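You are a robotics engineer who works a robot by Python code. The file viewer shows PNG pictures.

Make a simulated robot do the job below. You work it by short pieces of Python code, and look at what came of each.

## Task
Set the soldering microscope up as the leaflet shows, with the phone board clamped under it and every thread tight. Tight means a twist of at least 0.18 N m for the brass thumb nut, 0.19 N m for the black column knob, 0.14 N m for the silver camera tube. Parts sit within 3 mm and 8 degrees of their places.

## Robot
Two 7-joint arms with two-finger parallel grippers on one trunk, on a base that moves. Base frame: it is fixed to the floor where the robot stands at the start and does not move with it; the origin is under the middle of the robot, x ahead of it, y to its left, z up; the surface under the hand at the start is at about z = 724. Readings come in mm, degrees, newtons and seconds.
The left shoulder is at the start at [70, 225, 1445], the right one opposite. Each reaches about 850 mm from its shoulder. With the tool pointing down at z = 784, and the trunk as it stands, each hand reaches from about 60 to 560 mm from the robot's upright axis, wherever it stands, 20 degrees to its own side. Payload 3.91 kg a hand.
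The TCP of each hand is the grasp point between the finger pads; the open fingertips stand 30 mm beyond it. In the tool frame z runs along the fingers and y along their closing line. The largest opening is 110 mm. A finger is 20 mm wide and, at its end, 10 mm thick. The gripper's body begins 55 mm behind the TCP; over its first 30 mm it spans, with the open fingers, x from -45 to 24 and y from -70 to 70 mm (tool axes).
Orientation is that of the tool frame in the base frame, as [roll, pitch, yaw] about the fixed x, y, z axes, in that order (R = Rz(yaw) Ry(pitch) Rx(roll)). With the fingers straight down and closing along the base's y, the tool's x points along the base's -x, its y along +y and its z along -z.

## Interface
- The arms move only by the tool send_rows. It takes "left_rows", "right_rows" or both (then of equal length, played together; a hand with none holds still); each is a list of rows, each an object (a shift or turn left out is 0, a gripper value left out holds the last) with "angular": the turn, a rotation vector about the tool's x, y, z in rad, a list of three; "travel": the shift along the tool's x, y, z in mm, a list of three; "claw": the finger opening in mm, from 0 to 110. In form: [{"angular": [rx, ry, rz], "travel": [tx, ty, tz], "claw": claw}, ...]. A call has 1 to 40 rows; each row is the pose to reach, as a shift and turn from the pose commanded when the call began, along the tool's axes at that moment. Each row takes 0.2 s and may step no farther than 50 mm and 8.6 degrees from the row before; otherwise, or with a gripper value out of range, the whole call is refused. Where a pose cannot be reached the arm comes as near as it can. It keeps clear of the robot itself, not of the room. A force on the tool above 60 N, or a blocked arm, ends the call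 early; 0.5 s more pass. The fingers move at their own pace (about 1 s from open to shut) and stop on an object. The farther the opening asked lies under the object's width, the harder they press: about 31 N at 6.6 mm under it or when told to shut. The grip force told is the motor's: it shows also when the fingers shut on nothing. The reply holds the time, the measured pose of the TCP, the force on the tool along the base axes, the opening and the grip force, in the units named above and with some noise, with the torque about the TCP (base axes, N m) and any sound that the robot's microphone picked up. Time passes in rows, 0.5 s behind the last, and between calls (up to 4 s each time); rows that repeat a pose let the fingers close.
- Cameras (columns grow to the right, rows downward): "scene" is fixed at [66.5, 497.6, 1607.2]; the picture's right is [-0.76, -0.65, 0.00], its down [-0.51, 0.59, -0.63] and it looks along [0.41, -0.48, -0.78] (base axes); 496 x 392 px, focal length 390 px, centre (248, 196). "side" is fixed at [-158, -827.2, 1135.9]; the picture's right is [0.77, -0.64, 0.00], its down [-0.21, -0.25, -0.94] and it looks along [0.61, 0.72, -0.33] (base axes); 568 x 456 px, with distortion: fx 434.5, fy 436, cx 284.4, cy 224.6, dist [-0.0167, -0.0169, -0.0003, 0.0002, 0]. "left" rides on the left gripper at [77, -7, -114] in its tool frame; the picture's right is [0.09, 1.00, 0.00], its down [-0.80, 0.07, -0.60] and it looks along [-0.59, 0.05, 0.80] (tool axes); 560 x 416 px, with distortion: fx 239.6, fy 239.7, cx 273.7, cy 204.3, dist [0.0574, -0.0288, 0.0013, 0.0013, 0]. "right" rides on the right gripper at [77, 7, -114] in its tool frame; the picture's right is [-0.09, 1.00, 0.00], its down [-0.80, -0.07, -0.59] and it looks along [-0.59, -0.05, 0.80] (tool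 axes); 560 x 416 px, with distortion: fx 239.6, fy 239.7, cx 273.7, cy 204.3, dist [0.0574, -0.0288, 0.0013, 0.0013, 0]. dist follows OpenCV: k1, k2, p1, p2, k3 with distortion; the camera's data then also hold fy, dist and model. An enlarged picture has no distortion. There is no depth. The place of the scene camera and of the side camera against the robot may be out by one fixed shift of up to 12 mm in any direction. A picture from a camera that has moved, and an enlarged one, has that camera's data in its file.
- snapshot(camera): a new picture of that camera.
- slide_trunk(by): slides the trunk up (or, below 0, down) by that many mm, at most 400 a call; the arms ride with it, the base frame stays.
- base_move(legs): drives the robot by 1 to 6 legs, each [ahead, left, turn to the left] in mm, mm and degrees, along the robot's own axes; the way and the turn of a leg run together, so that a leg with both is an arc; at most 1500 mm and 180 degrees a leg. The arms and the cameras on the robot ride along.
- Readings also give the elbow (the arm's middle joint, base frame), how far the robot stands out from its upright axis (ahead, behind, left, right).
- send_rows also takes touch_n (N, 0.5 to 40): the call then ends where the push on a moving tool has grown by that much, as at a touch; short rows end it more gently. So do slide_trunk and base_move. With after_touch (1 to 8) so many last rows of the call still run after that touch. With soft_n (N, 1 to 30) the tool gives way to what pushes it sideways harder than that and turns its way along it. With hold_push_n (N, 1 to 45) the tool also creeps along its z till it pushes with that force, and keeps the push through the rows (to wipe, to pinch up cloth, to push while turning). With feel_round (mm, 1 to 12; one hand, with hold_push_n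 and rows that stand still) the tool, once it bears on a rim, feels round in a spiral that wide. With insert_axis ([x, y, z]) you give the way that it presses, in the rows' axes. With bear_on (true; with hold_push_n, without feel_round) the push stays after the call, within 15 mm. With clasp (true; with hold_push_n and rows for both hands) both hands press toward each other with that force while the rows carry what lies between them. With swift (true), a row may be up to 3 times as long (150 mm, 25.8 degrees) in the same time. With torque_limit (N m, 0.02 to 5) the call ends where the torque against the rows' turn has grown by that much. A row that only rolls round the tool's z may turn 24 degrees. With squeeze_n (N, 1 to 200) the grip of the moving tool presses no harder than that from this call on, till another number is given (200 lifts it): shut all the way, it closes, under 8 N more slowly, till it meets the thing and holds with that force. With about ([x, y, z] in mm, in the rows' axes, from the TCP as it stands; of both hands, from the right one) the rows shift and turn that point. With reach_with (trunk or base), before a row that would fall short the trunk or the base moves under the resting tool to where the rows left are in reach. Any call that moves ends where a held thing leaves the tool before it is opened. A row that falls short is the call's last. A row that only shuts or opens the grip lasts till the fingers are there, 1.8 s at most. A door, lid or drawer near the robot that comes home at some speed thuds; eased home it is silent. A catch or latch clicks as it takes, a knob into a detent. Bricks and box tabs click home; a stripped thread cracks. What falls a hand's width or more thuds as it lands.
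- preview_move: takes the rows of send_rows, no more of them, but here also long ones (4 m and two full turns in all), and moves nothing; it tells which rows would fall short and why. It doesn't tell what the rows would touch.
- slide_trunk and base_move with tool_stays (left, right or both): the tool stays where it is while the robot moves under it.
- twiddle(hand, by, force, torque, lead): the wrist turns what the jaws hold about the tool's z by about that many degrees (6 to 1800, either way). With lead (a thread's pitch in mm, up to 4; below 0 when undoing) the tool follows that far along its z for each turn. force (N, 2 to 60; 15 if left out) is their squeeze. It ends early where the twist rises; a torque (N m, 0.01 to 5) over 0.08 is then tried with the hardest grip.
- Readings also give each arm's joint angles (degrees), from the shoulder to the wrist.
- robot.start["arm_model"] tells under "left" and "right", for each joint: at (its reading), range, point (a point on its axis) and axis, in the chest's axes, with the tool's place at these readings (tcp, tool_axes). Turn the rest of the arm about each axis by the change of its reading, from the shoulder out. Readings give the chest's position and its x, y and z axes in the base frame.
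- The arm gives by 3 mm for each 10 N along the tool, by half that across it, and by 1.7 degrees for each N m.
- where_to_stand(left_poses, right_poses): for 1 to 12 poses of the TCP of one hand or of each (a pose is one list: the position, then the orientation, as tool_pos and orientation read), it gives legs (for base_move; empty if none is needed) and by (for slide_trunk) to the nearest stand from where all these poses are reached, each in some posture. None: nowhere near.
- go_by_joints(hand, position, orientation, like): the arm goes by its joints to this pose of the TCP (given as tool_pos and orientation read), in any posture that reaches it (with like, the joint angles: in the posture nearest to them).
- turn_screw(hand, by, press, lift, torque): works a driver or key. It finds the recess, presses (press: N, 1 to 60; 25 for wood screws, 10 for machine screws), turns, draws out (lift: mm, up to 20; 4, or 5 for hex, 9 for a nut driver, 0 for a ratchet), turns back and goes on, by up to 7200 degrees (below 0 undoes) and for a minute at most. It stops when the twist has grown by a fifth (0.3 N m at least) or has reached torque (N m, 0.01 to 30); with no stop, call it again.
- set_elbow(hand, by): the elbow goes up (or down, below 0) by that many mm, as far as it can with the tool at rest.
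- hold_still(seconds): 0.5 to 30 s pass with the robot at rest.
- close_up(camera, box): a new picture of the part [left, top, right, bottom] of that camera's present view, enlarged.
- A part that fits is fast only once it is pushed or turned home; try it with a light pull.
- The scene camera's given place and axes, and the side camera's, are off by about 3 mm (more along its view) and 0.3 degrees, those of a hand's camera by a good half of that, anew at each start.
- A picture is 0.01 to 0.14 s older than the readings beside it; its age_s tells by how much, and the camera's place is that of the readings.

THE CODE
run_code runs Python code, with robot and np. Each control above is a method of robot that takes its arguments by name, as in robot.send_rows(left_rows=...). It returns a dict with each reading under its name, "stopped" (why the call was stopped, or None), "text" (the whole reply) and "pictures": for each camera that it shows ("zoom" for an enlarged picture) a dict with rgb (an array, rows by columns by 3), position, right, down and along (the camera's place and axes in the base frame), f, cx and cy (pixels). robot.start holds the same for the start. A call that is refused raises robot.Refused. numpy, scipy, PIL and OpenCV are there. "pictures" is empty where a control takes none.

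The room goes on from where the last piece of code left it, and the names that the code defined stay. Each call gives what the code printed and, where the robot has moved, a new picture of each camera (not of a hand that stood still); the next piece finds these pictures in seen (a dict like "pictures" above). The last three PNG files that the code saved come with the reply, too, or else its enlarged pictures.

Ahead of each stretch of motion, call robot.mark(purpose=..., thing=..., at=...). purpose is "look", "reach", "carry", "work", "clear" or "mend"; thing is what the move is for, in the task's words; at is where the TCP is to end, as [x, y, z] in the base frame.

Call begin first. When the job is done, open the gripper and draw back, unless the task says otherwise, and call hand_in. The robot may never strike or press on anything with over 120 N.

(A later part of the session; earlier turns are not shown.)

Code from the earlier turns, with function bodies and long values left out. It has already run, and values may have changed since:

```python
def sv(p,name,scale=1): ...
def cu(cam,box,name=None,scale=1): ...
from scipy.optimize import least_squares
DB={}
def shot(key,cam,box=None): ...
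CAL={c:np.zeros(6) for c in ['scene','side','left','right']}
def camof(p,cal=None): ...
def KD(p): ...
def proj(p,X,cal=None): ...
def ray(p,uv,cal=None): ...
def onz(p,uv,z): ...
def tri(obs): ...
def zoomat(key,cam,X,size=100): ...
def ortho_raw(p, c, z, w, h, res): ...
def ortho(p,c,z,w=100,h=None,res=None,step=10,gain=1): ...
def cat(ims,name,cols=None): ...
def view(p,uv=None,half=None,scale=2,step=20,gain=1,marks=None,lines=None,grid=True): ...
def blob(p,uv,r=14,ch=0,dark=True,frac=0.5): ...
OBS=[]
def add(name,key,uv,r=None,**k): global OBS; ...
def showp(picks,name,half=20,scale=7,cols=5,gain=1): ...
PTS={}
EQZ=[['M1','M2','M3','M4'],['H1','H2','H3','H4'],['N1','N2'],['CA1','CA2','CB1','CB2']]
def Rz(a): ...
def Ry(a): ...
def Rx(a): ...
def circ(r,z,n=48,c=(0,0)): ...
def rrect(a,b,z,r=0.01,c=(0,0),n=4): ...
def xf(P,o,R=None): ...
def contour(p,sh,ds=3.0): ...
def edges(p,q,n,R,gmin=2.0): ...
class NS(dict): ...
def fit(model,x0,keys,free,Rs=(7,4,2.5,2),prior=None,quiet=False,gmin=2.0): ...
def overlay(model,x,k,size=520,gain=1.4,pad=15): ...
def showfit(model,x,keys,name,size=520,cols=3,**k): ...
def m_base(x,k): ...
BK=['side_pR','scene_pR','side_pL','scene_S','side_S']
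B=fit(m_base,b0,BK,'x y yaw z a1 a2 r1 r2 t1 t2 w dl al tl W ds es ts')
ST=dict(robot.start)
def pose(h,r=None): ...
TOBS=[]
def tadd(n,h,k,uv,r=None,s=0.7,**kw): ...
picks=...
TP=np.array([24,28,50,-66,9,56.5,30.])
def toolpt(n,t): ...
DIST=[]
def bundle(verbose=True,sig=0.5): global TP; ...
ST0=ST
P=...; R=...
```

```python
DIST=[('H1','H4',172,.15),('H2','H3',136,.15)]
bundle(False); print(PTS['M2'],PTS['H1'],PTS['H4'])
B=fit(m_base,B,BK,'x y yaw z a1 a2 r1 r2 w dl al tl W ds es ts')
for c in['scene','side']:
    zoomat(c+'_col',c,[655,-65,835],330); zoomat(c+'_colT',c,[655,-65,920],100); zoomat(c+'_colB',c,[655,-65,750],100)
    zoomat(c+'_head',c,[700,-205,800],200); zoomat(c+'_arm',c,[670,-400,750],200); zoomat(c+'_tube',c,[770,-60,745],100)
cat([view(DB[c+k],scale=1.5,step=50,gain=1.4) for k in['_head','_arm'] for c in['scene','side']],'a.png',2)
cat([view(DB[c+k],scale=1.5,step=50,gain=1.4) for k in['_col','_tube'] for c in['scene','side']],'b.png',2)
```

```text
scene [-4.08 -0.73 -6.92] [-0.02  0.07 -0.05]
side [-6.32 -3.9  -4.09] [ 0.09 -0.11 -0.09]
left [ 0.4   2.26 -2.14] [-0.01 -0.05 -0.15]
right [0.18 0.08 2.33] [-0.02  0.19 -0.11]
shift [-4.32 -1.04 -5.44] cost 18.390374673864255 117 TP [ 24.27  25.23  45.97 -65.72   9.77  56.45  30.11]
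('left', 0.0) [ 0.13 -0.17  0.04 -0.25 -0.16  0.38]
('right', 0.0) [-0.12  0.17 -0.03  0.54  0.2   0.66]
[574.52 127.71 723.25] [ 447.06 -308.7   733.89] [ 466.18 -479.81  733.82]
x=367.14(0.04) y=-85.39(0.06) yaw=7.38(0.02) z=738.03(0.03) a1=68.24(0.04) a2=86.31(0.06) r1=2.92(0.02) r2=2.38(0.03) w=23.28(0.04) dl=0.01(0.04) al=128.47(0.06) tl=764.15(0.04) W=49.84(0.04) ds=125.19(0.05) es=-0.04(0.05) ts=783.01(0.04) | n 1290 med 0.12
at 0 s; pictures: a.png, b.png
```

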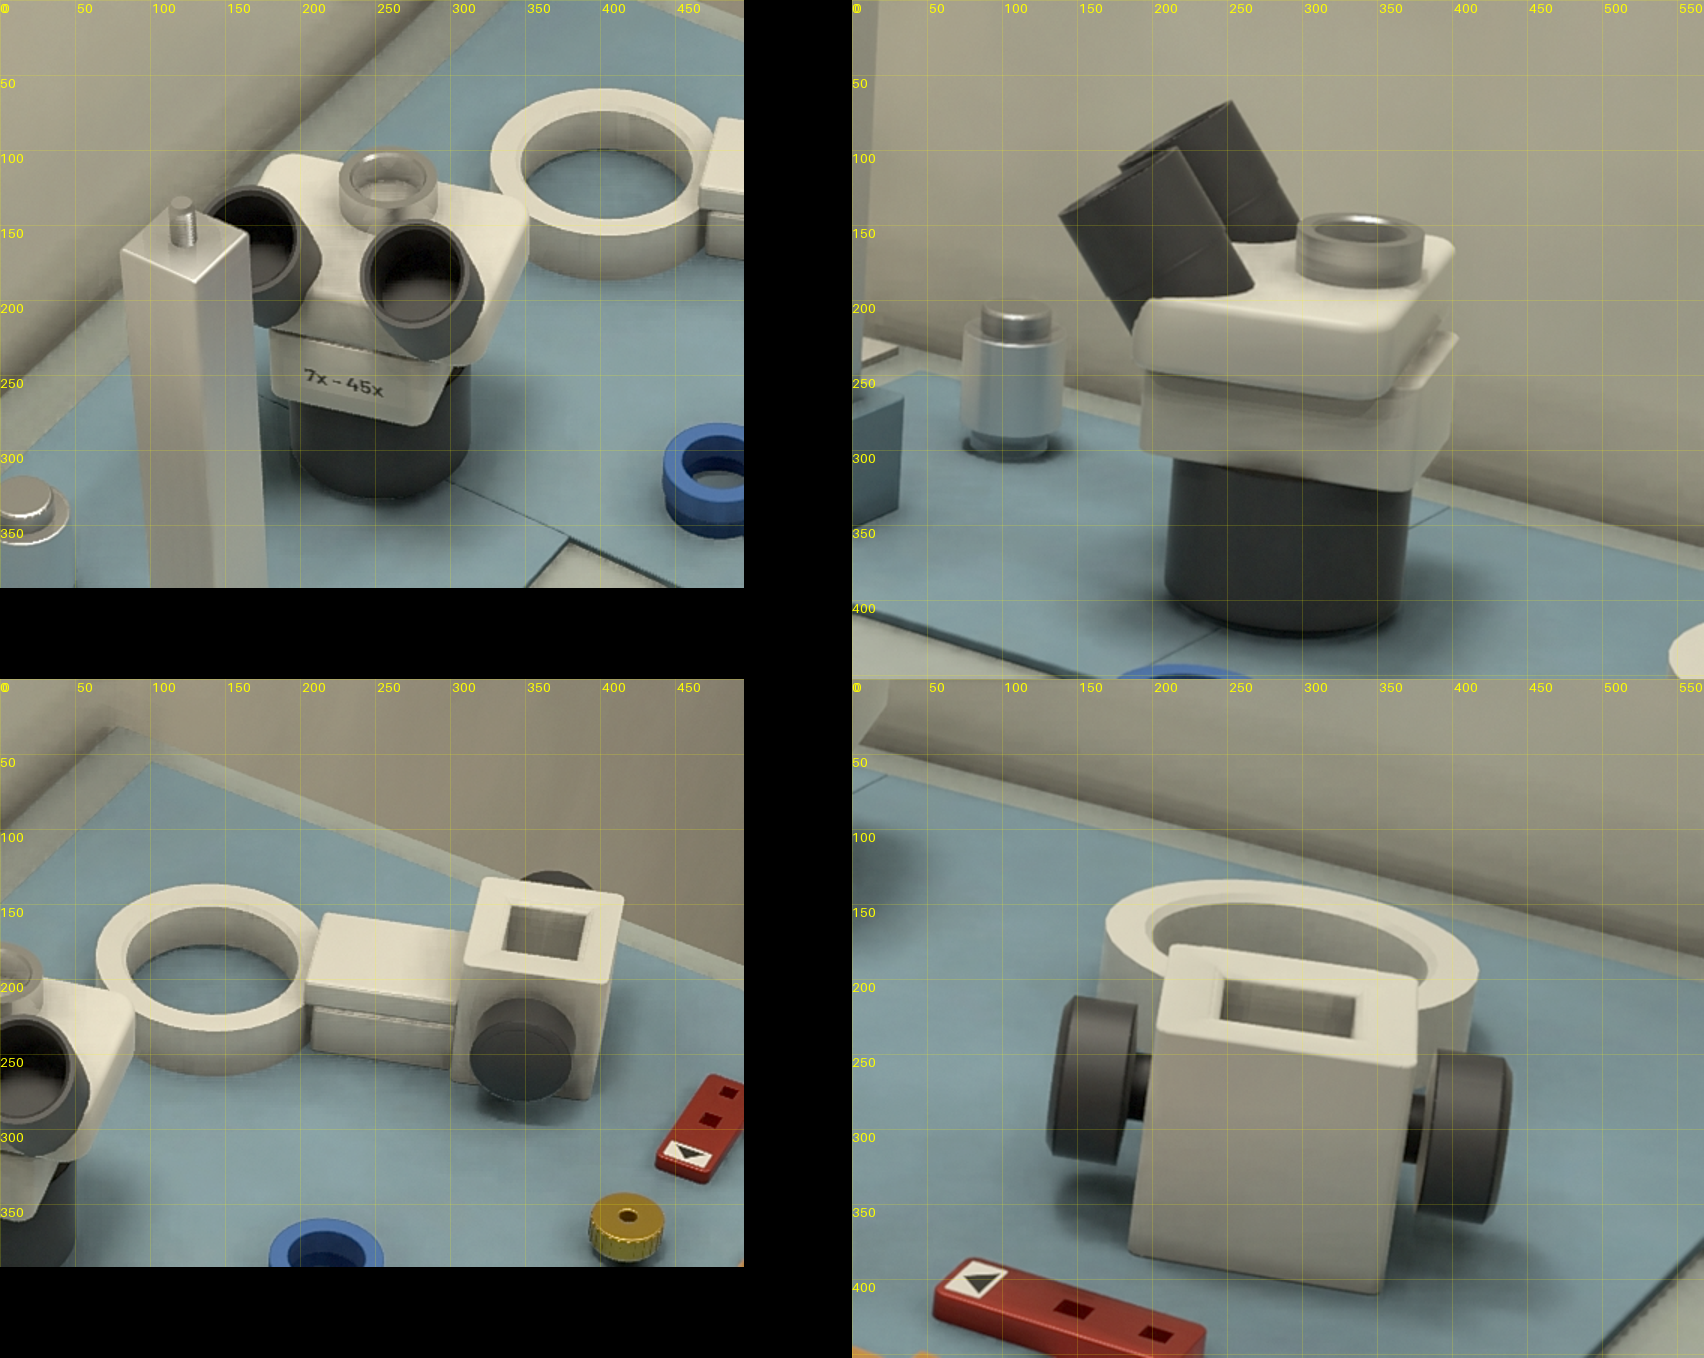

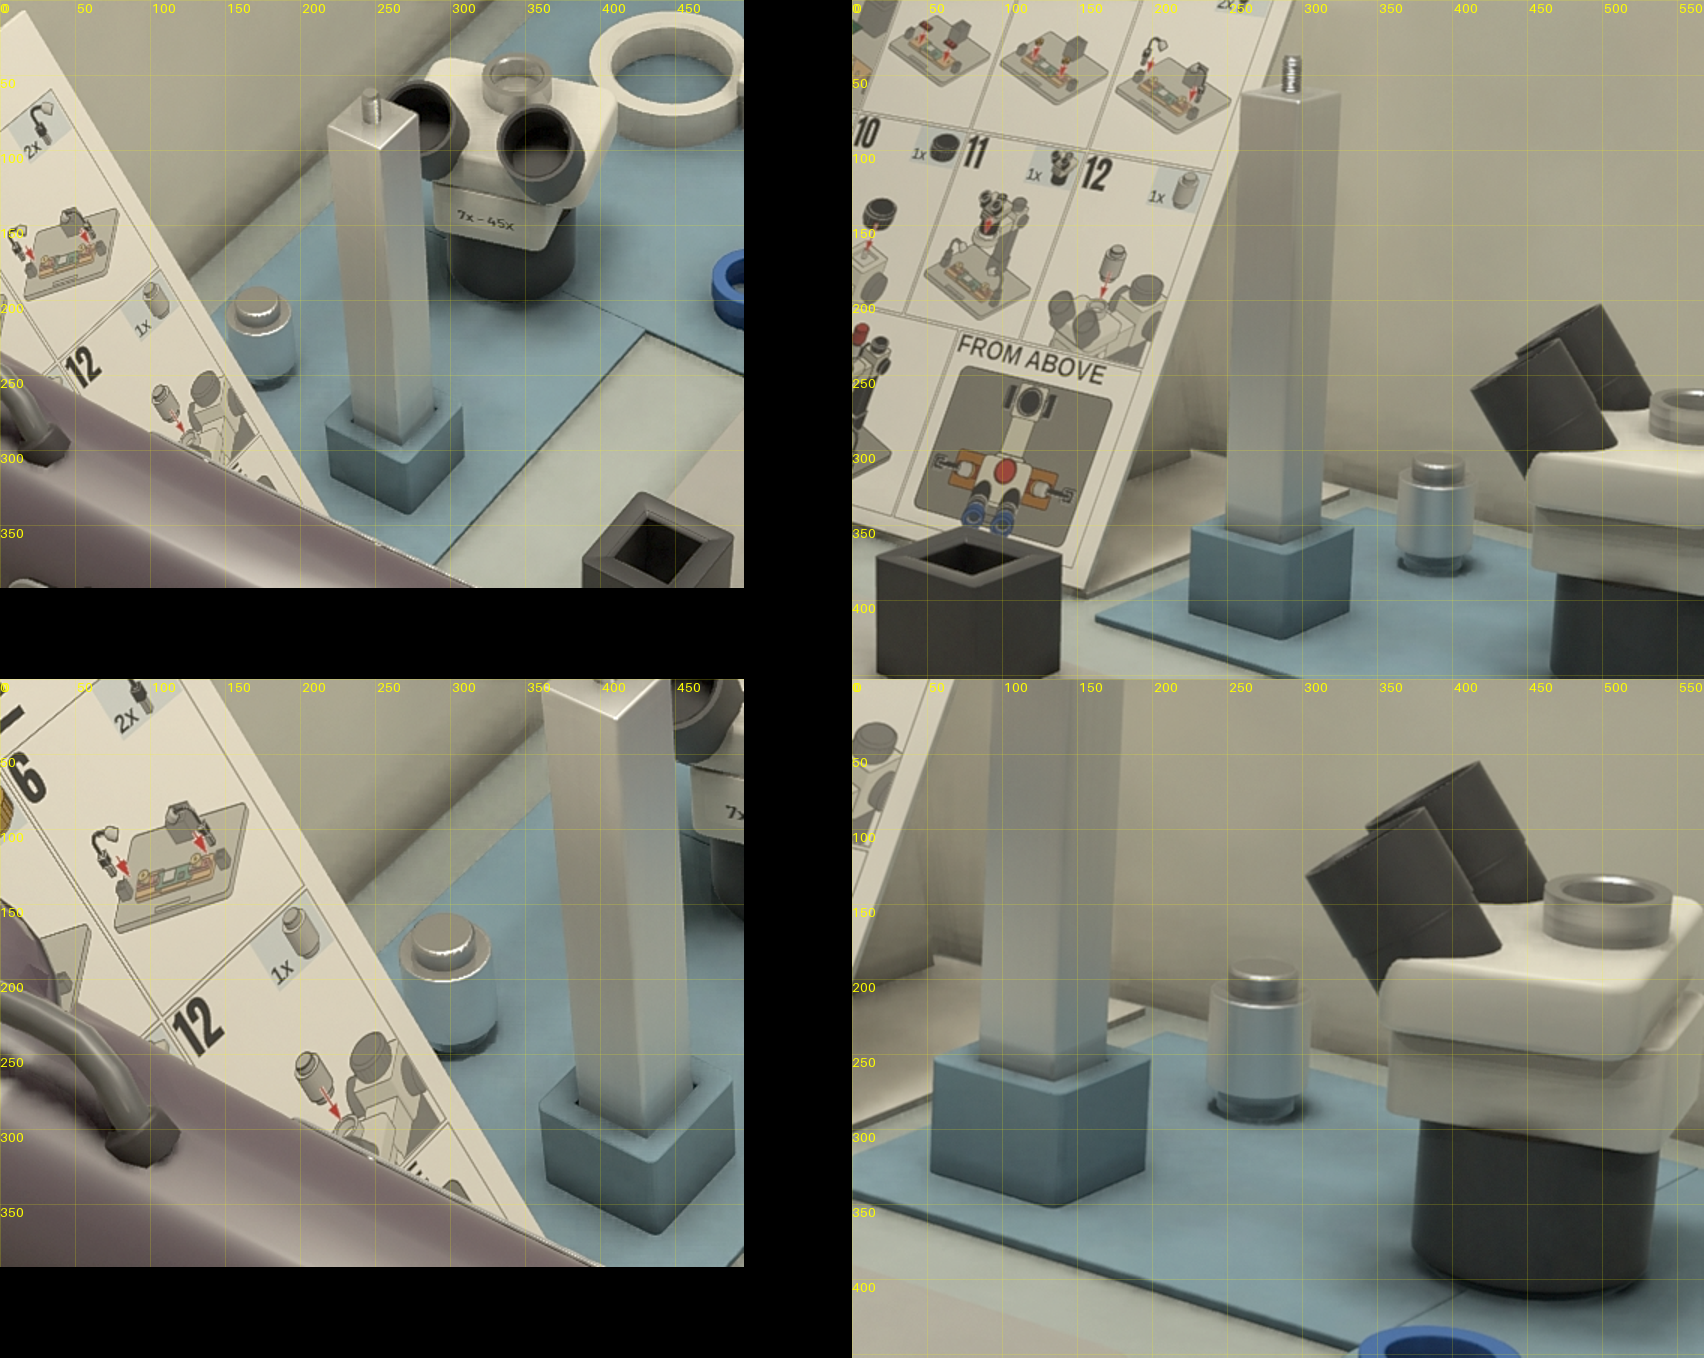

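```python
DIST=[]; bundle(False); ZM=np.mean([PTS[n][2] for n in['M1','M2','M3','M4']]); print(ZM)
B=fit(m_base,B,BK,'x y yaw z a1 a2 r1 r2 w dl al tl W ds es ts')
def T2(a,ua,b,ub,n=''):
    X,e=tri([(DB[a],ua),(DB[b],ub)]); print(n,X,e); return X
T2('scene_head',(259,119),'side_head',(339,151),'port top')
T2('scene_head',(276,182),'side_head',(177,121),'tube near')
T2('scene_head',(162,157),'side_head',(215,89),'tube far')
T2('scene_col',(247,62),'side_col',(293,39),'stud top')
T2('scene_col',(249,81),'side_col',(292,62),'col top')
T2('scene_tube',(295,171),'side_tube',(274,193),'tube top')
T2('scene_arm',(363,168),'side_arm',(290,217),'arm sq top')
T2('scene_arm',(140,186),'side_arm',(293,177),'arm ring top')
for uv in [(205,233),(374,257),(376,201),(215,176)]: print(onz(DB['side_arm'],uv,783))
for uv in [(308,190),(405,202),(416,145),(322,132)]: print(onz(DB['scene_arm'],uv,783))
```

```text
scene [-4.21 -0.58 -6.66] [-0.04  0.06 -0.05]
side [-6.89 -4.25 -4.22] [ 0.09 -0.09 -0.09]
left [ 0.37  2.23 -2.  ] [-0.01 -0.03 -0.15]
right [0.22 0.06 2.46] [-0.02  0.17 -0.11]
shift [-4.5  -1.06 -5.53] cost 15.593516437473548 115 TP [ 24.15  25.26  46.02 -65.55   9.76  56.4   30.1 ]
('left', 0.0) [ 0.13 -0.02  0.02 -0.19 -0.2   0.32]
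('right', 0.0) [-0.12  0.03 -0.01  0.55  0.23  0.69]
722.9052747128212
x=367.15(0.04) y=-85.33(0.06) yaw=7.37(0.02) z=737.60(0.03) a1=68.29(0.04) a2=86.36(0.06) r1=2.92(0.02) r2=2.38(0.03) w=23.30(0.04) dl=0.02(0.04) al=128.55(0.06) tl=763.73(0.04) W=49.88(0.04) ds=125.29(0.05) es=-0.06(0.05) ts=782.62(0.04) | n 1299 med 0.13
port top [ 707.94 -223.58  835.63] [0.75, 0.75]
tube near [ 657.69 -179.52  848.43] [0.08, 0.08]
tube far [ 712.41 -155.93  848.58] [0.59, 0.59]
stud top [651.11 -69.75 946.72] [0.42, 0.42]
col top [650.55 -69.65 933.12] [0.28, 0.28]
tube top [744.95 -73.77 769.45] [0.5, 0.5]
arm sq top [ 616.17 -430.34  778.63] [0.27, 0.27]
arm ring top [ 728.18 -371.55  744.12] [0.68, 0.68]
[ 573.21 -424.19  783.  ]
[ 598.22 -469.79  783.  ]
[ 642.25 -446.7   783.  ]
[ 619.87 -399.45  783.  ]
[ 624.65 -389.39  783.  ]
[ 578.01 -415.89  783.  ]
[ 602.39 -461.46  783.  ]
[ 649.57 -436.39  783.  ]
at 0 s; pictures: none, as the robot has not moved
```

```python
def cyl(r,z0,z1,n=48,c=(0,0)): return np.r_[circ(r,z0,n,c),circ(r,z1,n,c)]
def box(a,b,z0,z1,r=.01,c=(0,0)): return np.r_[rrect(a,b,z0,r,c),rrect(a,b,z1,r,c)]
def m_col(x,k):
    T=lambda P:xf(P,[x.x,x.y,0],x.yaw)
    return [('hull',T(box(x.w,x.w,750,x.t,1)),lambda X,q,p:X[:,2]>765),('loop',T(rrect(x.w-1,x.w-1,x.t,1))),('hull',T(cyl(x.r,x.t,x.ts)),lambda X,q,p:X[:,2]>x.t+2),
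            ('hull',T(box(x.W,x.W,ZM,x.tb,2)),lambda X,q,p:X[:,2]<x.tb-3)]
CK=['scene_colT','side_colT','scene_colB','side_colB']
COL=fit(m_col,dict(x=650.6,y=-69.7,yaw=6.5,w=28,t=933,r=4,ts=947,W=46,tb=758),CK,'x y yaw w t r ts W tb')
def m_tube(x,k):
    T=lambda P:xf(P,[x.x,x.y,0])
    return [('hull',T(cyl(x.r,x.z0,x.z1)),lambda X,q,p:X[:,2]<x.z1-1),('loop',T(circ(x.r,x.z1))),('hull',T(cyl(x.r2,x.z1,x.t))),('hull',T(cyl(x.r3,ZM,x.z0)),lambda X,q,p:X[:,2]<ZM+.1)]
TUBE=fit(m_tube,dict(x=745,y=-73.8,r=15,z0=729,z1=762,r2=10.5,t=770,r3=12),['scene_tube','side_tube'],'x y r z0 z1 r2 t r3')
cat([overlay(m_col,COL,k) for k in CK]+[overlay(m_tube,TUBE,k) for k in['scene_tube','side_tube']],'a.png',3)
shot('right_arm','right',[285,135,385,230])
def m_arm(x,k):
    T=lambda P:xf(P,[x.x,x.y,0],x.yaw); S=[]
    S.append(('loop',T(rrect(x.W,x.W,x.t,2))));S.append(('hull',T(box(x.W,x.W,ZM,x.t,2))))
    S.append(('loop',T(rrect(x.w,x.w,x.t-2))))
    S.append(('loop',T(circ(x.R,x.tr,64,(x.L,0)))));S.append(('loop',T(circ(x.r,x.tr-1.5,64,(x.L,0)))))
    for s in(1,-1): S.append(('hull',T(xf(cyl(x.kr,s*x.k0,s*x.k1),[0,0,x.kz],Rx(90)))))
    S.append(('loop',T(rrect(x.bl,x.bw,x.bt,1,(x.W/2+x.bl/2,0)))))
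    return S
AK=['scene_arm','side_arm','right_arm']
ARM=fit(m_arm,dict(x=616.2,y=-430.3,yaw=27.7,W=52,t=779,w=30,R=44,r=33,tr=745,L=126,kr=18,k0=31,k1=47,kz=752,bl=58,bw=36,bt=755),AK,'x y yaw W t w R r tr L kr k0 k1 kz bl bw bt',Rs=(12,8,5,3,2))
def m_head(x,k):
    T=lambda P:xf(P,[x.x,x.y,0],x.yaw); S=[]   # +x = toward the column when mounted
    S.append(('hull',T(cyl(x.R,ZM+2,770)),lambda X,q,p:X[:,2]<752))
    S.append(('loop',T(circ(x.pr,x.pt,48,(x.px,0)))));S.append(('loop',T(circ(x.pi,x.pt,48,(x.px,0)))))
    for s in(1,-1):
        F=lambda P:T(xf(P,[x.ex,s*x.ey,x.ez],Ry(-x.tilt)))
        S.append(('hull',F(cyl(x.er,-22,0)),lambda X,q,p:X[:,2]>836))
        if not k.startswith('side'): S.append(('loop',F(circ(x.ei,0))));S.append(('loop',F(circ(x.er,0))))
    return S
shot('right_head','right',[410,170,520,252])
HK=['scene_head','side_head','right_head']
HEAD=fit(m_head,dict(x=700,y=-205,yaw=-66.7,R=31,pr=17,pi=12,pt=835.6,px=20,ex=-40,ey=29.8,ez=848.5,tilt=30,er=18,ei=15),HK,'x y yaw R pr pi pt px ex ey ez tilt er ei',Rs=(12,8,5,3,2))
cat([overlay(m_arm,ARM,k) for k in AK]+[overlay(m_head,HEAD,k) for k in HK],'b.png',3)
```

```text
x=651.10(0.02) y=-69.45(0.02) yaw=7.69(0.27) w=27.81(0.03) t=933.47(0.06) r=3.67(0.09) ts=947.08(0.16) W=47.48(0.06) tb=758.01(21.00) | n 962 med 0.17
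x=745.08(0.06) y=-73.84(0.05) r=16.01(0.05) z0=732.29(0.08) z1=762.52(0.11) r2=10.97(0.08) t=769.65(0.13) r3=14.80(0.15) | n 330 med 0.28
x=616.71(0.03) y=-430.54(0.02) yaw=27.92(0.02) W=54.15(0.03) t=779.30(0.04) w=28.27(0.08) R=45.18(0.04) r=33.28(0.05) tr=744.78(0.05) L=125.51(0.07) kr=18.73(0.05) k0=32.07(0.06) k1=47.80(0.03) kz=753.24(0.06) bl=58.89(0.09) bw=43.51(0.16) bt=756.44(0.04) | n 2630 med 0.36
x=703.27(0.04) y=-211.75(0.06) yaw=-66.72(0.03) R=32.89(0.05) pr=16.88(0.06) pi=13.27(0.07) pt=835.48(0.04) px=13.06(0.09) ex=-47.96(0.06) ey=29.05(0.03) ez=848.70(0.03) tilt=36.02(0.06) er=18.42(0.03) ei=18.40(0.03) | n 1381 med 0.24
at 0 s; pictures: a.png, b.png
```

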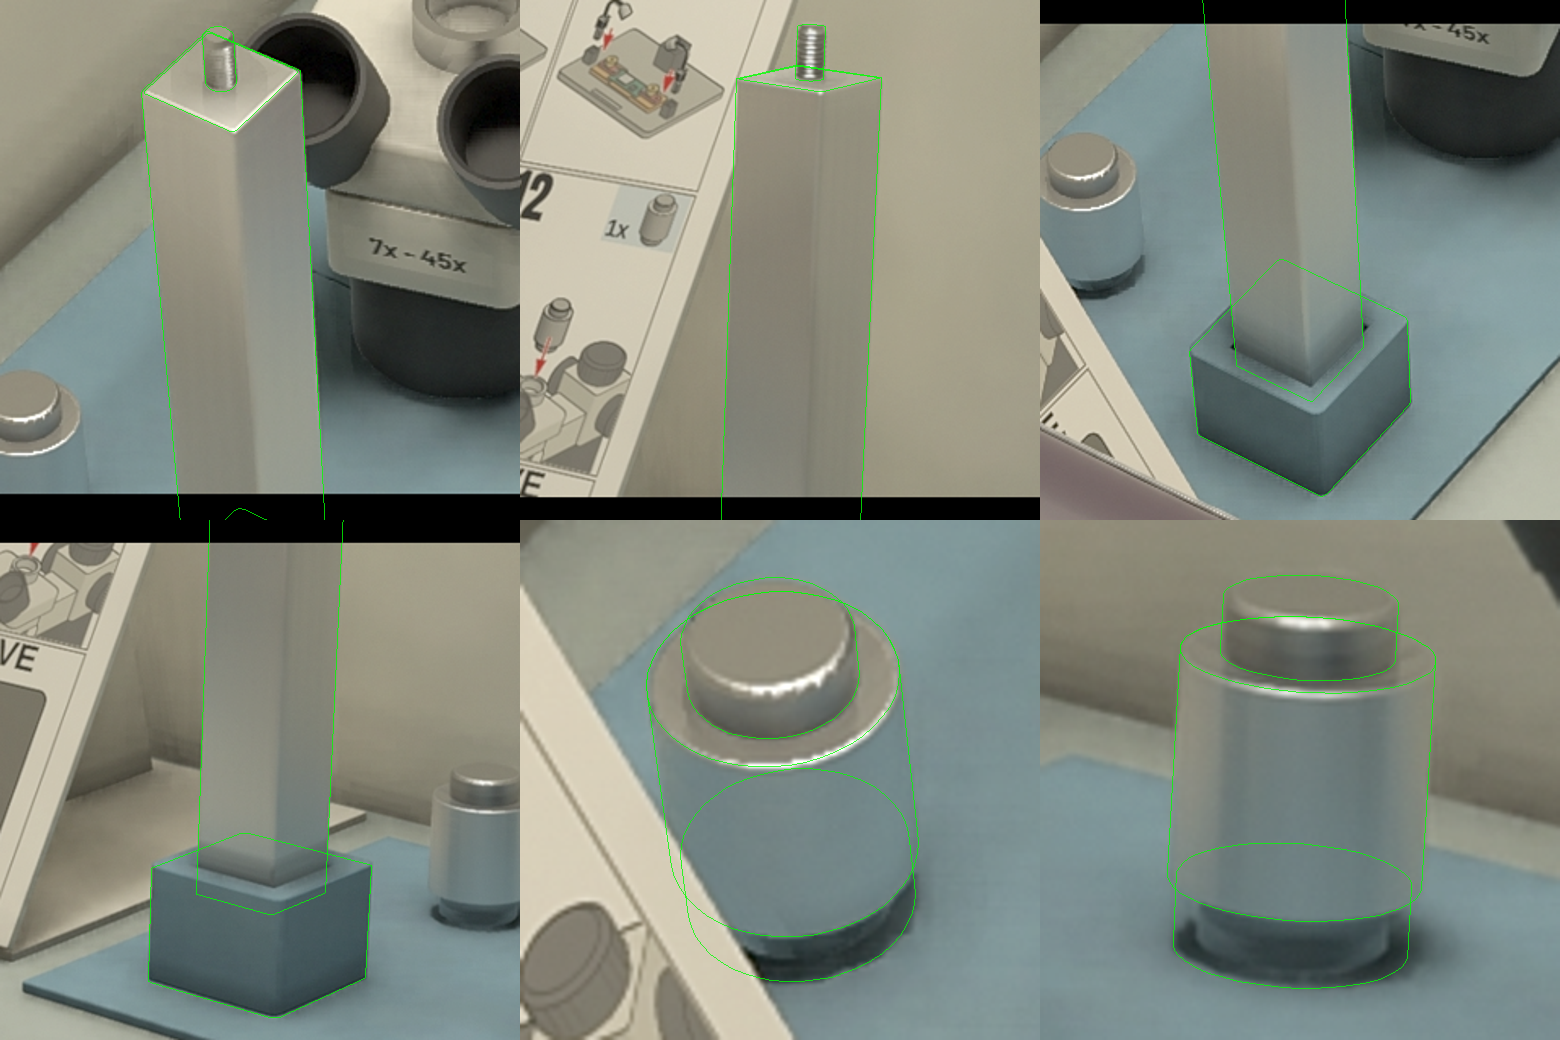

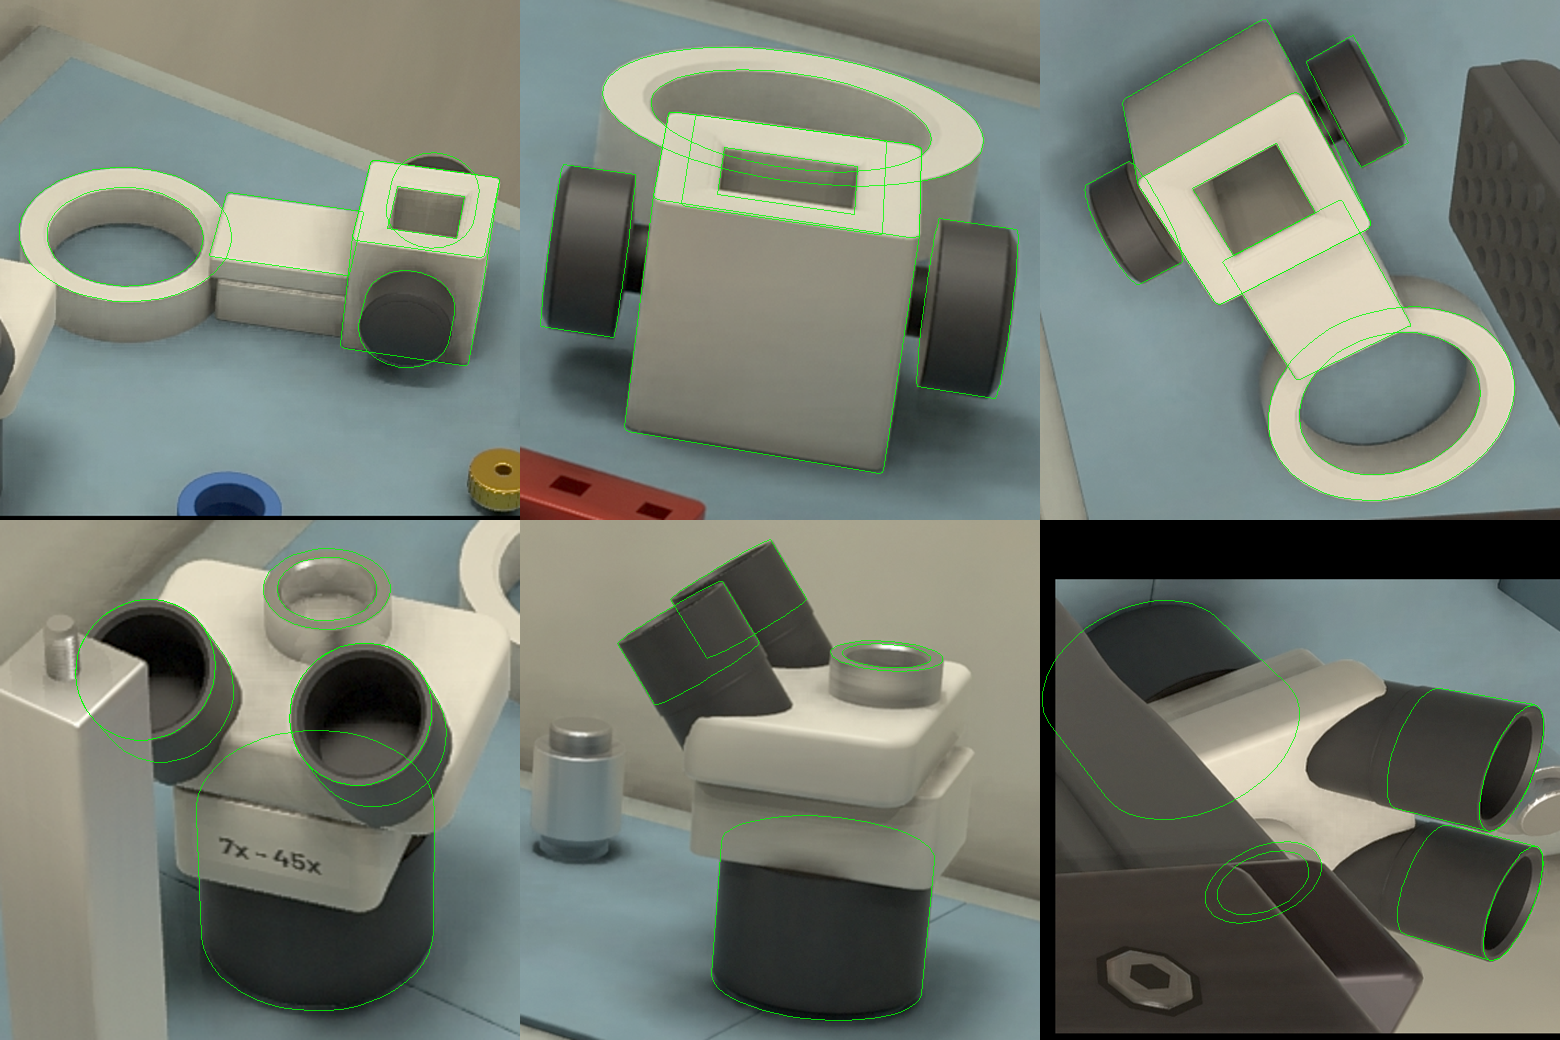

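```python
def m_hb(x,k):
    T=lambda P:xf(P,[HEAD.x,HEAD.y,0],HEAD.yaw)
    return [('hull',T(box(x.a,x.b,x.z0,x.z1,7,(x.c,0)))),('hull',T(box(x.a2,x.b2,x.z2,x.z3,3,(x.c2,0))))]
HB=fit(m_hb,dict(a=72,b=92,z0=799,z1=822,c=-3,a2=76,b2=62,z2=767,z3=795,c2=0),HK,'a b z0 z1 c a2 b2 z2 z3 c2',Rs=(14,9,5,3,2))
showfit(m_hb,HB,HK,'a.png',560)
for c in['scene','side']:
    for n,X,s in [('pcb',[365,310,728],150),('slv',[310,205,775],200),('knob',[440,195,735],100),('eyeL',[440,292,750],100),('cupL',[290,297,730],100),('lampA',[510,225,770],170),('lampB',[500,345,770],170),
      ('eyeR',[375,-325,750],100),('red',[365,-400,750],100),('cupR',[590,-270,735],100)]:
        zoomat(c+'_'+n,c,X,s)
cat([view(DB[c+k],scale=1,step=50,gain=1.5) for c in['scene','side'] for k in['_pcb','_slv','_knob']]+[view(DB[c+k],scale=1,step=50,gain=1.5) for c in['scene','side'] for k in['_lampA','_lampB','_cupL']],'b.png',3)
cat([view(DB[c+k],scale=1,step=50,gain=1.5) for c in['scene','side'] for k in['_eyeR','_red','_cupR']],'c.png',3)
```

```text
a=72.62(0.15) b=93.30(0.14) z0=801.87(0.06) z1=818.69(0.10) c=-0.64(0.07) a2=75.29(0.10) b2=56.82(0.16) z2=771.33(0.07) z3=798.75(0.06) c2=0.15(0.05) | n 733 med 0.32
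at 0 s; pictures: a.png, b.png, c.png
```

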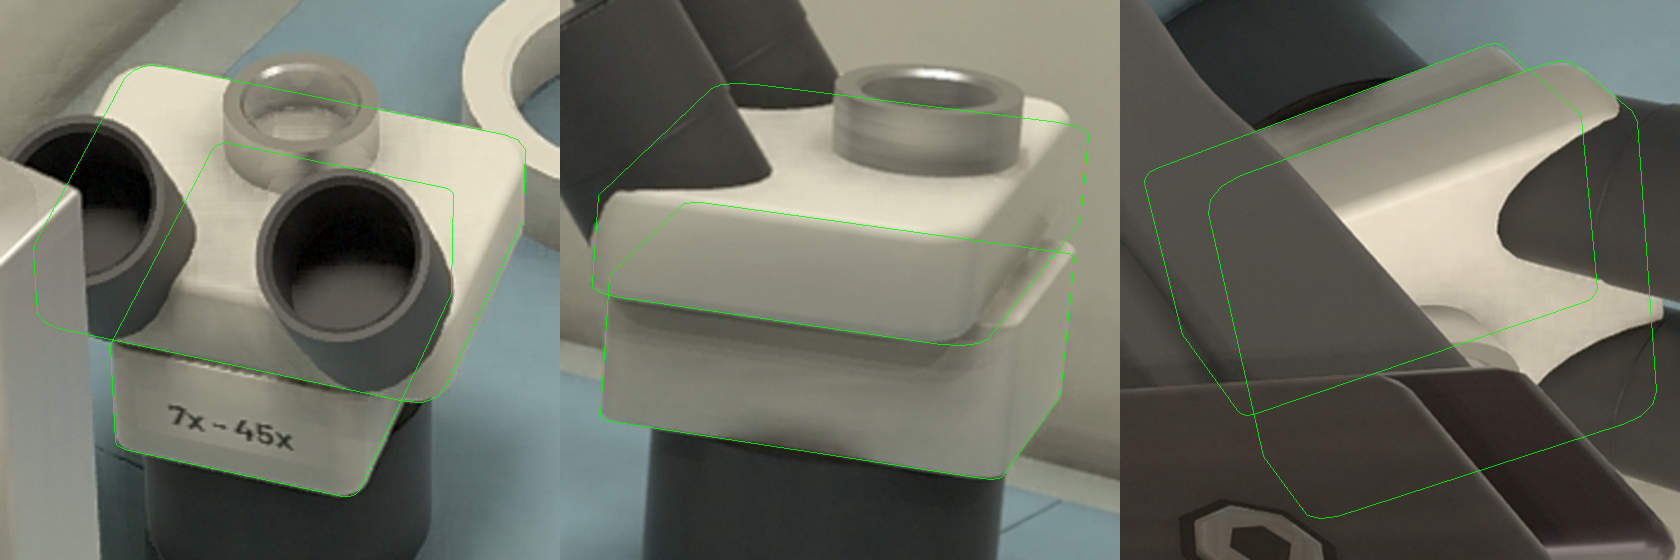

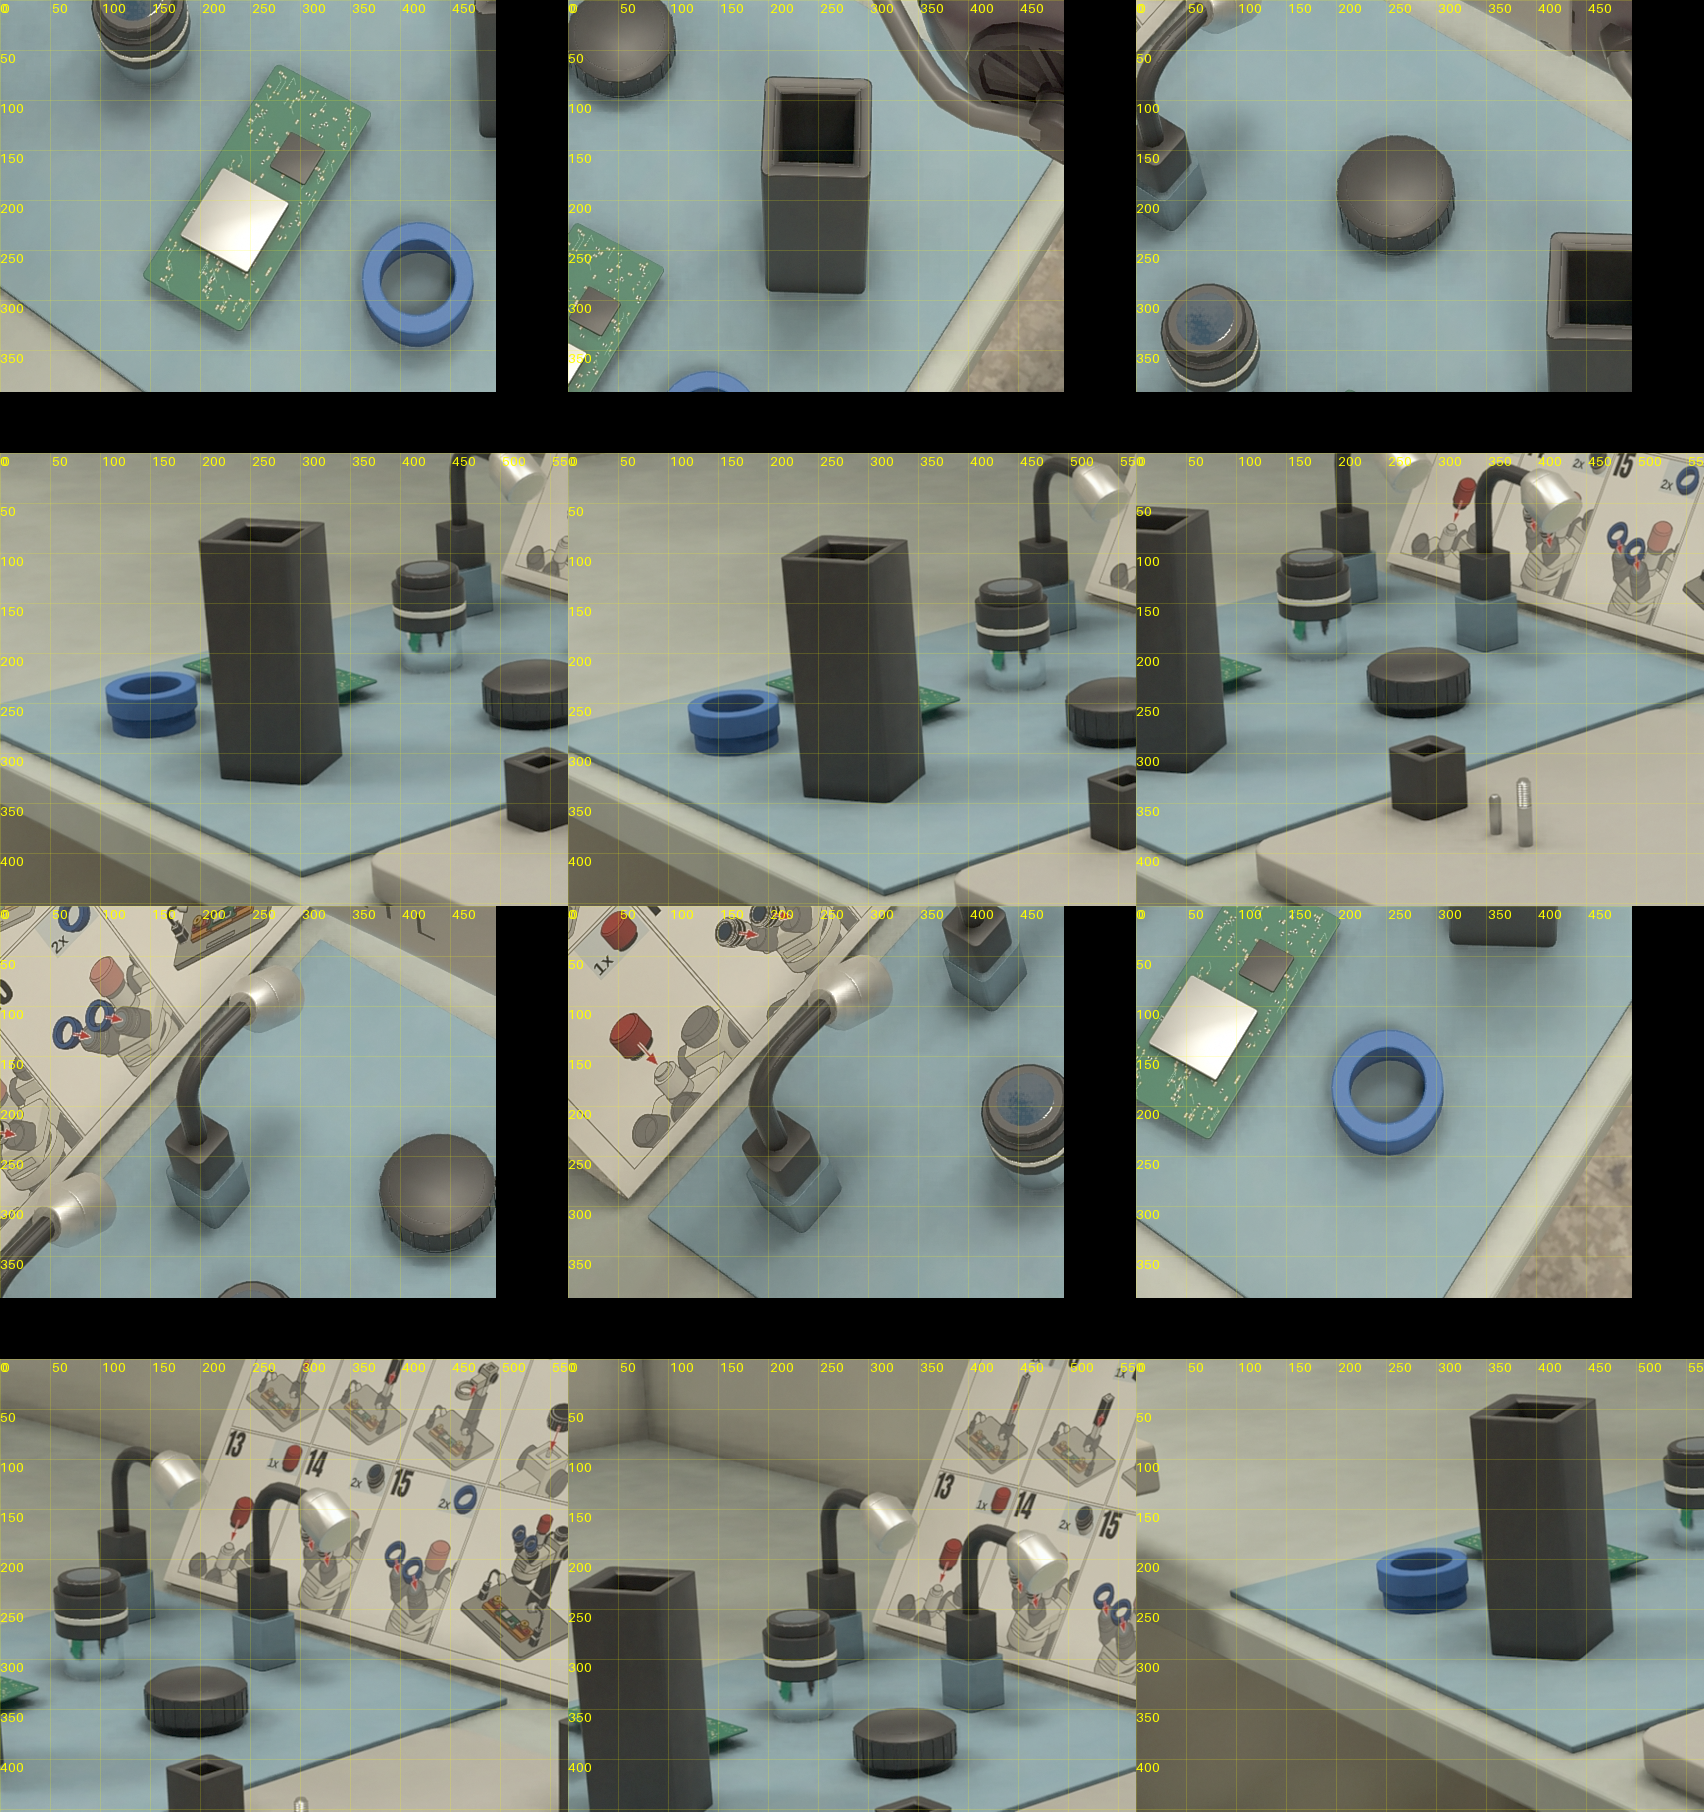

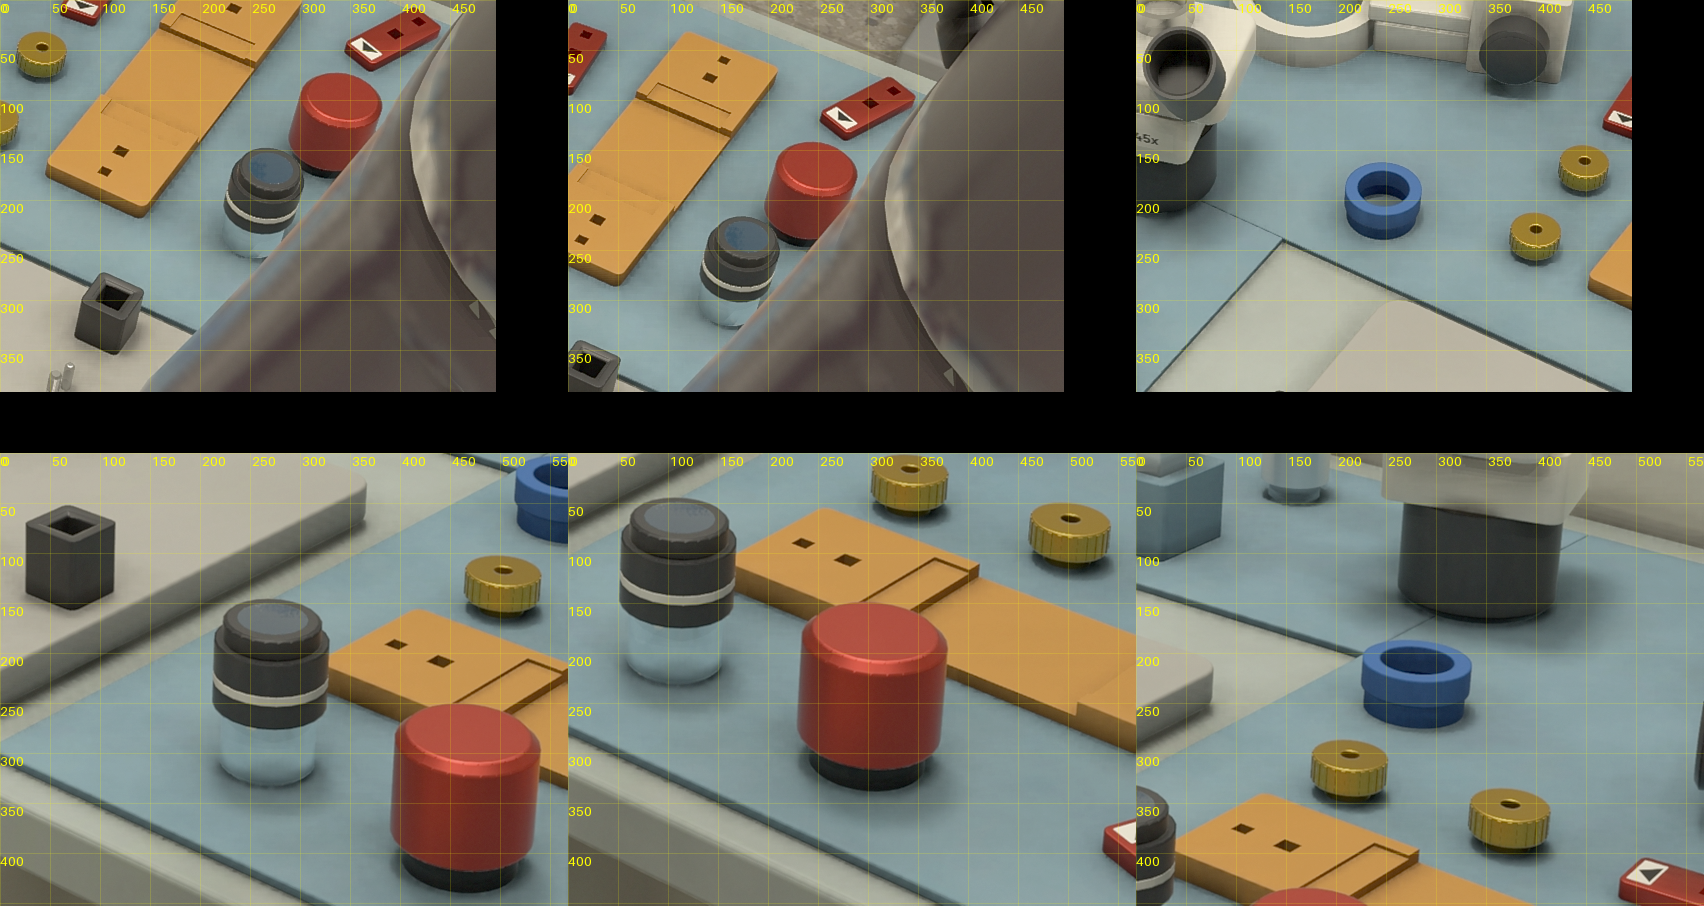

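```python
def tp(k,a,b): return T2('scene_'+k,a,'side_'+k,b,k)
Xs=tp('slv',(249,126),(277,96)); Xk=tp('knob',(260,183),(283,212)); Xc=tp('cupL',(252,178),(286,201)); Xr=tp('cupR',(247,185),(280,207))
Xe=tp('eyeR',(269,169),(272,167)); Xd=tp('red',(249,165),(306,178)); Xl=T2('scene_knob',(72,314),'side_knob',(176,104),'eyeL')
Xa=tp('lampA',(198,232),(262,211)); Xb=tp('lampB',(210,239),(262,211))
Xp=T2('scene_pcb',(278,64),'side_pcb',(377,228),'pcb')
for uv in [(278,64),(371,111),(242,331),(143,277)]: print(onz(DB['scene_pcb'],uv,Xp[2]))
for uv in [(197,77),(303,79),(302,177),(193,175)]: print(onz(DB['scene_slv'],uv,Xs[2]))
```

```text
slv [311.27 203.72 833.78] [0.05, 0.05]
knob [436.75 190.83 743.28] [0.05, 0.05]
cupL [290.19 293.89 744.47] [0.36, 0.36]
cupR [ 590.69 -268.29  743.95] [0.79, 0.79]
eyeR [ 367.93 -325.75  773.8 ] [0.01, 0.01]
red [ 370.07 -403.45  766.37] [0.1, 0.1]
eyeL [437.84 290.27 774.74] [0.53, 0.53]
lampA [512.8  250.55 772.39] [0.63, 0.63]
lampB [497.28 365.36 773.07] [1.3, 1.3]
pcb [392.49 265.09 731.6 ] [0.01, 0.01]
[392.48 265.09 731.6 ]
[351.06 255.24 731.6 ]
[328.93 348.39 731.6 ]
[371.22 358.5  731.6 ]
[340.31 201.12 833.78]
[308.3  174.69 833.78]
[282.21 206.67 833.78]
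[314.1  233.05 833.78]
at 0 s; pictures: none, as the robot has not moved
```

```python
K2=lambda n:['scene_'+n,'side_'+n]
def m_slv(x,k):
    T=lambda P:xf(P,[x.x,x.y,0],x.yaw)
    return [('hull',T(box(x.W,x.W,ZM,x.t,2)))]
SLV=fit(m_slv,dict(x=311.3,y=203.8,yaw=39.4,W=41.5,t=833.8),K2('slv'),'x y yaw W t')
def m_pcb(x,k):
    T=lambda P:xf(P,[x.x,x.y,0],x.yaw)
    return [('loop',T(rrect(x.a,x.b,x.t,2)))]
PCB=fit(m_pcb,dict(x=361,y=306.8,yaw=13.2,a=43,b=96,t=731.6),K2('pcb'),'x y yaw a b t',Rs=(4,3,2))
def m_knob(x,k):
    T=lambda P:xf(P,[x.x,x.y,0])
    return [('hull',T(np.r_[cyl(x.r,x.z0,x.z1),circ(x.r*.6,x.t),circ(x.r2,ZM)]))]
KNOB=fit(m_knob,dict(x=436.8,y=190.8,r=25,z0=728,z1=742,t=745,r2=22),K2('knob'),'x y r z0 z1 t r2')
def m_cup(x,k):
    T=lambda P:xf(P,[x.x,x.y,0])
    return [('hull',T(np.r_[cyl(x.r,x.z0,x.t)])),('loop',T(circ(x.ri,x.t))),('hull',T(cyl(x.r2,ZM,x.z0)),lambda X,q,p:X[:,2]<x.z0-4)]
CUPL=fit(m_cup,dict(x=290.2,y=293.9,r=21,z0=734,t=744,ri=14.5,r2=19.5),K2('cupL'),'x y r z0 t ri r2')
shot('right_cupR','right',[370,110,455,175])
CUPR=fit(m_cup,dict(x=590.7,y=-268.3,r=21,z0=734,t=744,ri=14.5,r2=19.5),K2('cupR')+['right_cupR'],'x y r z0 t ri r2')
def m_eye(x,k):
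    T=lambda P:xf(P,[x.x,x.y,0])
    return [('hull',T(cyl(x.r,x.z0,x.z1))),('hull',T(cyl(x.r2,x.z1,x.t))),('hull',T(cyl(x.r3,ZM,x.z0)),lambda X,q,p:X[:,2]<x.z0-7)]
EYER=fit(m_eye,dict(x=367.9,y=-325.8,r=18,z0=744,z1=767,r2=15.5,t=774,r3=15),K2('eyeR'),'x y r z0 z1 r2 t r3')
EYEL=fit(m_eye,dict(x=437.8,y=290.3,r=18,z0=744,z1=767,r2=15.5,t=774,r3=15),K2('eyeL'),'x y r z0 z1 r2 t r3')
def m_red(x,k):
    T=lambda P:xf(P,[x.x,x.y,0])
    return [('hull',T(np.r_[cyl(x.r,x.z0,x.t-2),circ(x.r-2,x.t)])),('hull',T(cyl(x.r3,ZM,x.z0)),lambda X,q,p:X[:,2]<x.z0-7)]
RED=fit(m_red,dict(x=370,y=-403.5,r=21,z0=733,t=767,r3=17),K2('red'),'x y r z0 t r3')
def m_lamp(x,k):
    T=lambda P:xf(P,[x.x,x.y,0],x.yaw)
    return [('hull',T(box(x.w,x.w,x.z0,x.t,1.5))),('hull',T(box(x.W,x.W,ZM,x.z0,2)),lambda X,q,p:X[:,2]<x.z0-1)]
shot('left_lampA','left',[150,45,260,125]);shot('left_lampB','left',[250,45,360,125])
LA=fit(m_lamp,dict(x=512.8,y=250.5,yaw=7,w=20,z0=748,t=772.5,W=24),K2('lampA')+['left_lampA'],'x y yaw w z0 t W')
LB=fit(m_lamp,dict(x=497.8,y=365.4,yaw=7,w=20,z0=748,t=772.5,W=24),K2('lampB')+['left_lampB'],'x y yaw w z0 t W')
ims=[]
for m,x,n in [(m_slv,SLV,'slv'),(m_pcb,PCB,'pcb'),(m_knob,KNOB,'knob'),(m_cup,CUPL,'cupL'),(m_cup,CUPR,'cupR'),(m_eye,EYER,'eyeR'),(m_eye,EYEL,'eyeL'),(m_red,RED,'red'),(m_lamp,LA,'lampA'),(m_lamp,LB,'lampB')]:
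    ims+=[overlay(m,x,k,330) for k in K2(n)]
cat(ims,'a.png',4)
```

```text
x=311.15(0.05) y=203.76(0.07) yaw=39.17(0.20) W=41.47(0.06) t=834.05(0.06) | n 455 med 0.28
x=361.30(0.05) y=306.97(0.04) yaw=12.70(0.05) a=44.01(0.05) b=95.97(0.07) t=731.95(0.11) | n 297 med 0.05
x=436.22(0.08) y=192.21(0.07) r=23.92(0.07) z0=728.79(0.29) z1=744.10(0.17) t=745.00(21.00) r2=19.86(0.28) | n 222 med 0.43
x=290.13(0.04) y=294.32(0.03) r=20.55(0.04) z0=733.71(0.08) t=744.09(0.06) ri=14.05(0.03) r2=18.67(0.06) | n 400 med 0.19
x=590.92(0.03) y=-268.17(0.03) r=20.62(0.03) z0=732.44(0.09) t=743.16(0.05) ri=14.02(0.02) r2=18.84(0.04) | n 704 med 0.27
x=367.52(0.04) y=-326.17(0.04) r=17.87(0.04) z0=745.66(0.06) z1=767.40(0.07) r2=14.97(0.07) t=774.25(0.07) r3=14.80(0.06) | n 420 med 0.20
x=437.98(0.05) y=292.12(0.04) r=17.87(0.04) z0=745.96(0.09) z1=767.80(0.09) r2=15.11(0.07) t=774.65(0.13) r3=13.80(0.09) | n 395 med 0.31
x=370.01(0.05) y=-403.58(0.04) r=20.90(0.03) z0=733.09(0.06) t=765.77(0.07) r3=16.36(0.07) | n 347 med 0.27
x=513.02(0.04) y=251.34(0.04) yaw=7.95(0.31) w=19.49(0.07) z0=750.46(0.14) t=773.60(0.27) W=23.54(0.05) | n 405 med 0.47
x=498.43(0.03) y=365.60(0.03) yaw=6.84(0.27) w=19.02(0.06) z0=749.46(0.13) t=772.59(0.13) W=23.70(0.07) | n 384 med 0.42
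at 0 s; pictures: a.png
```

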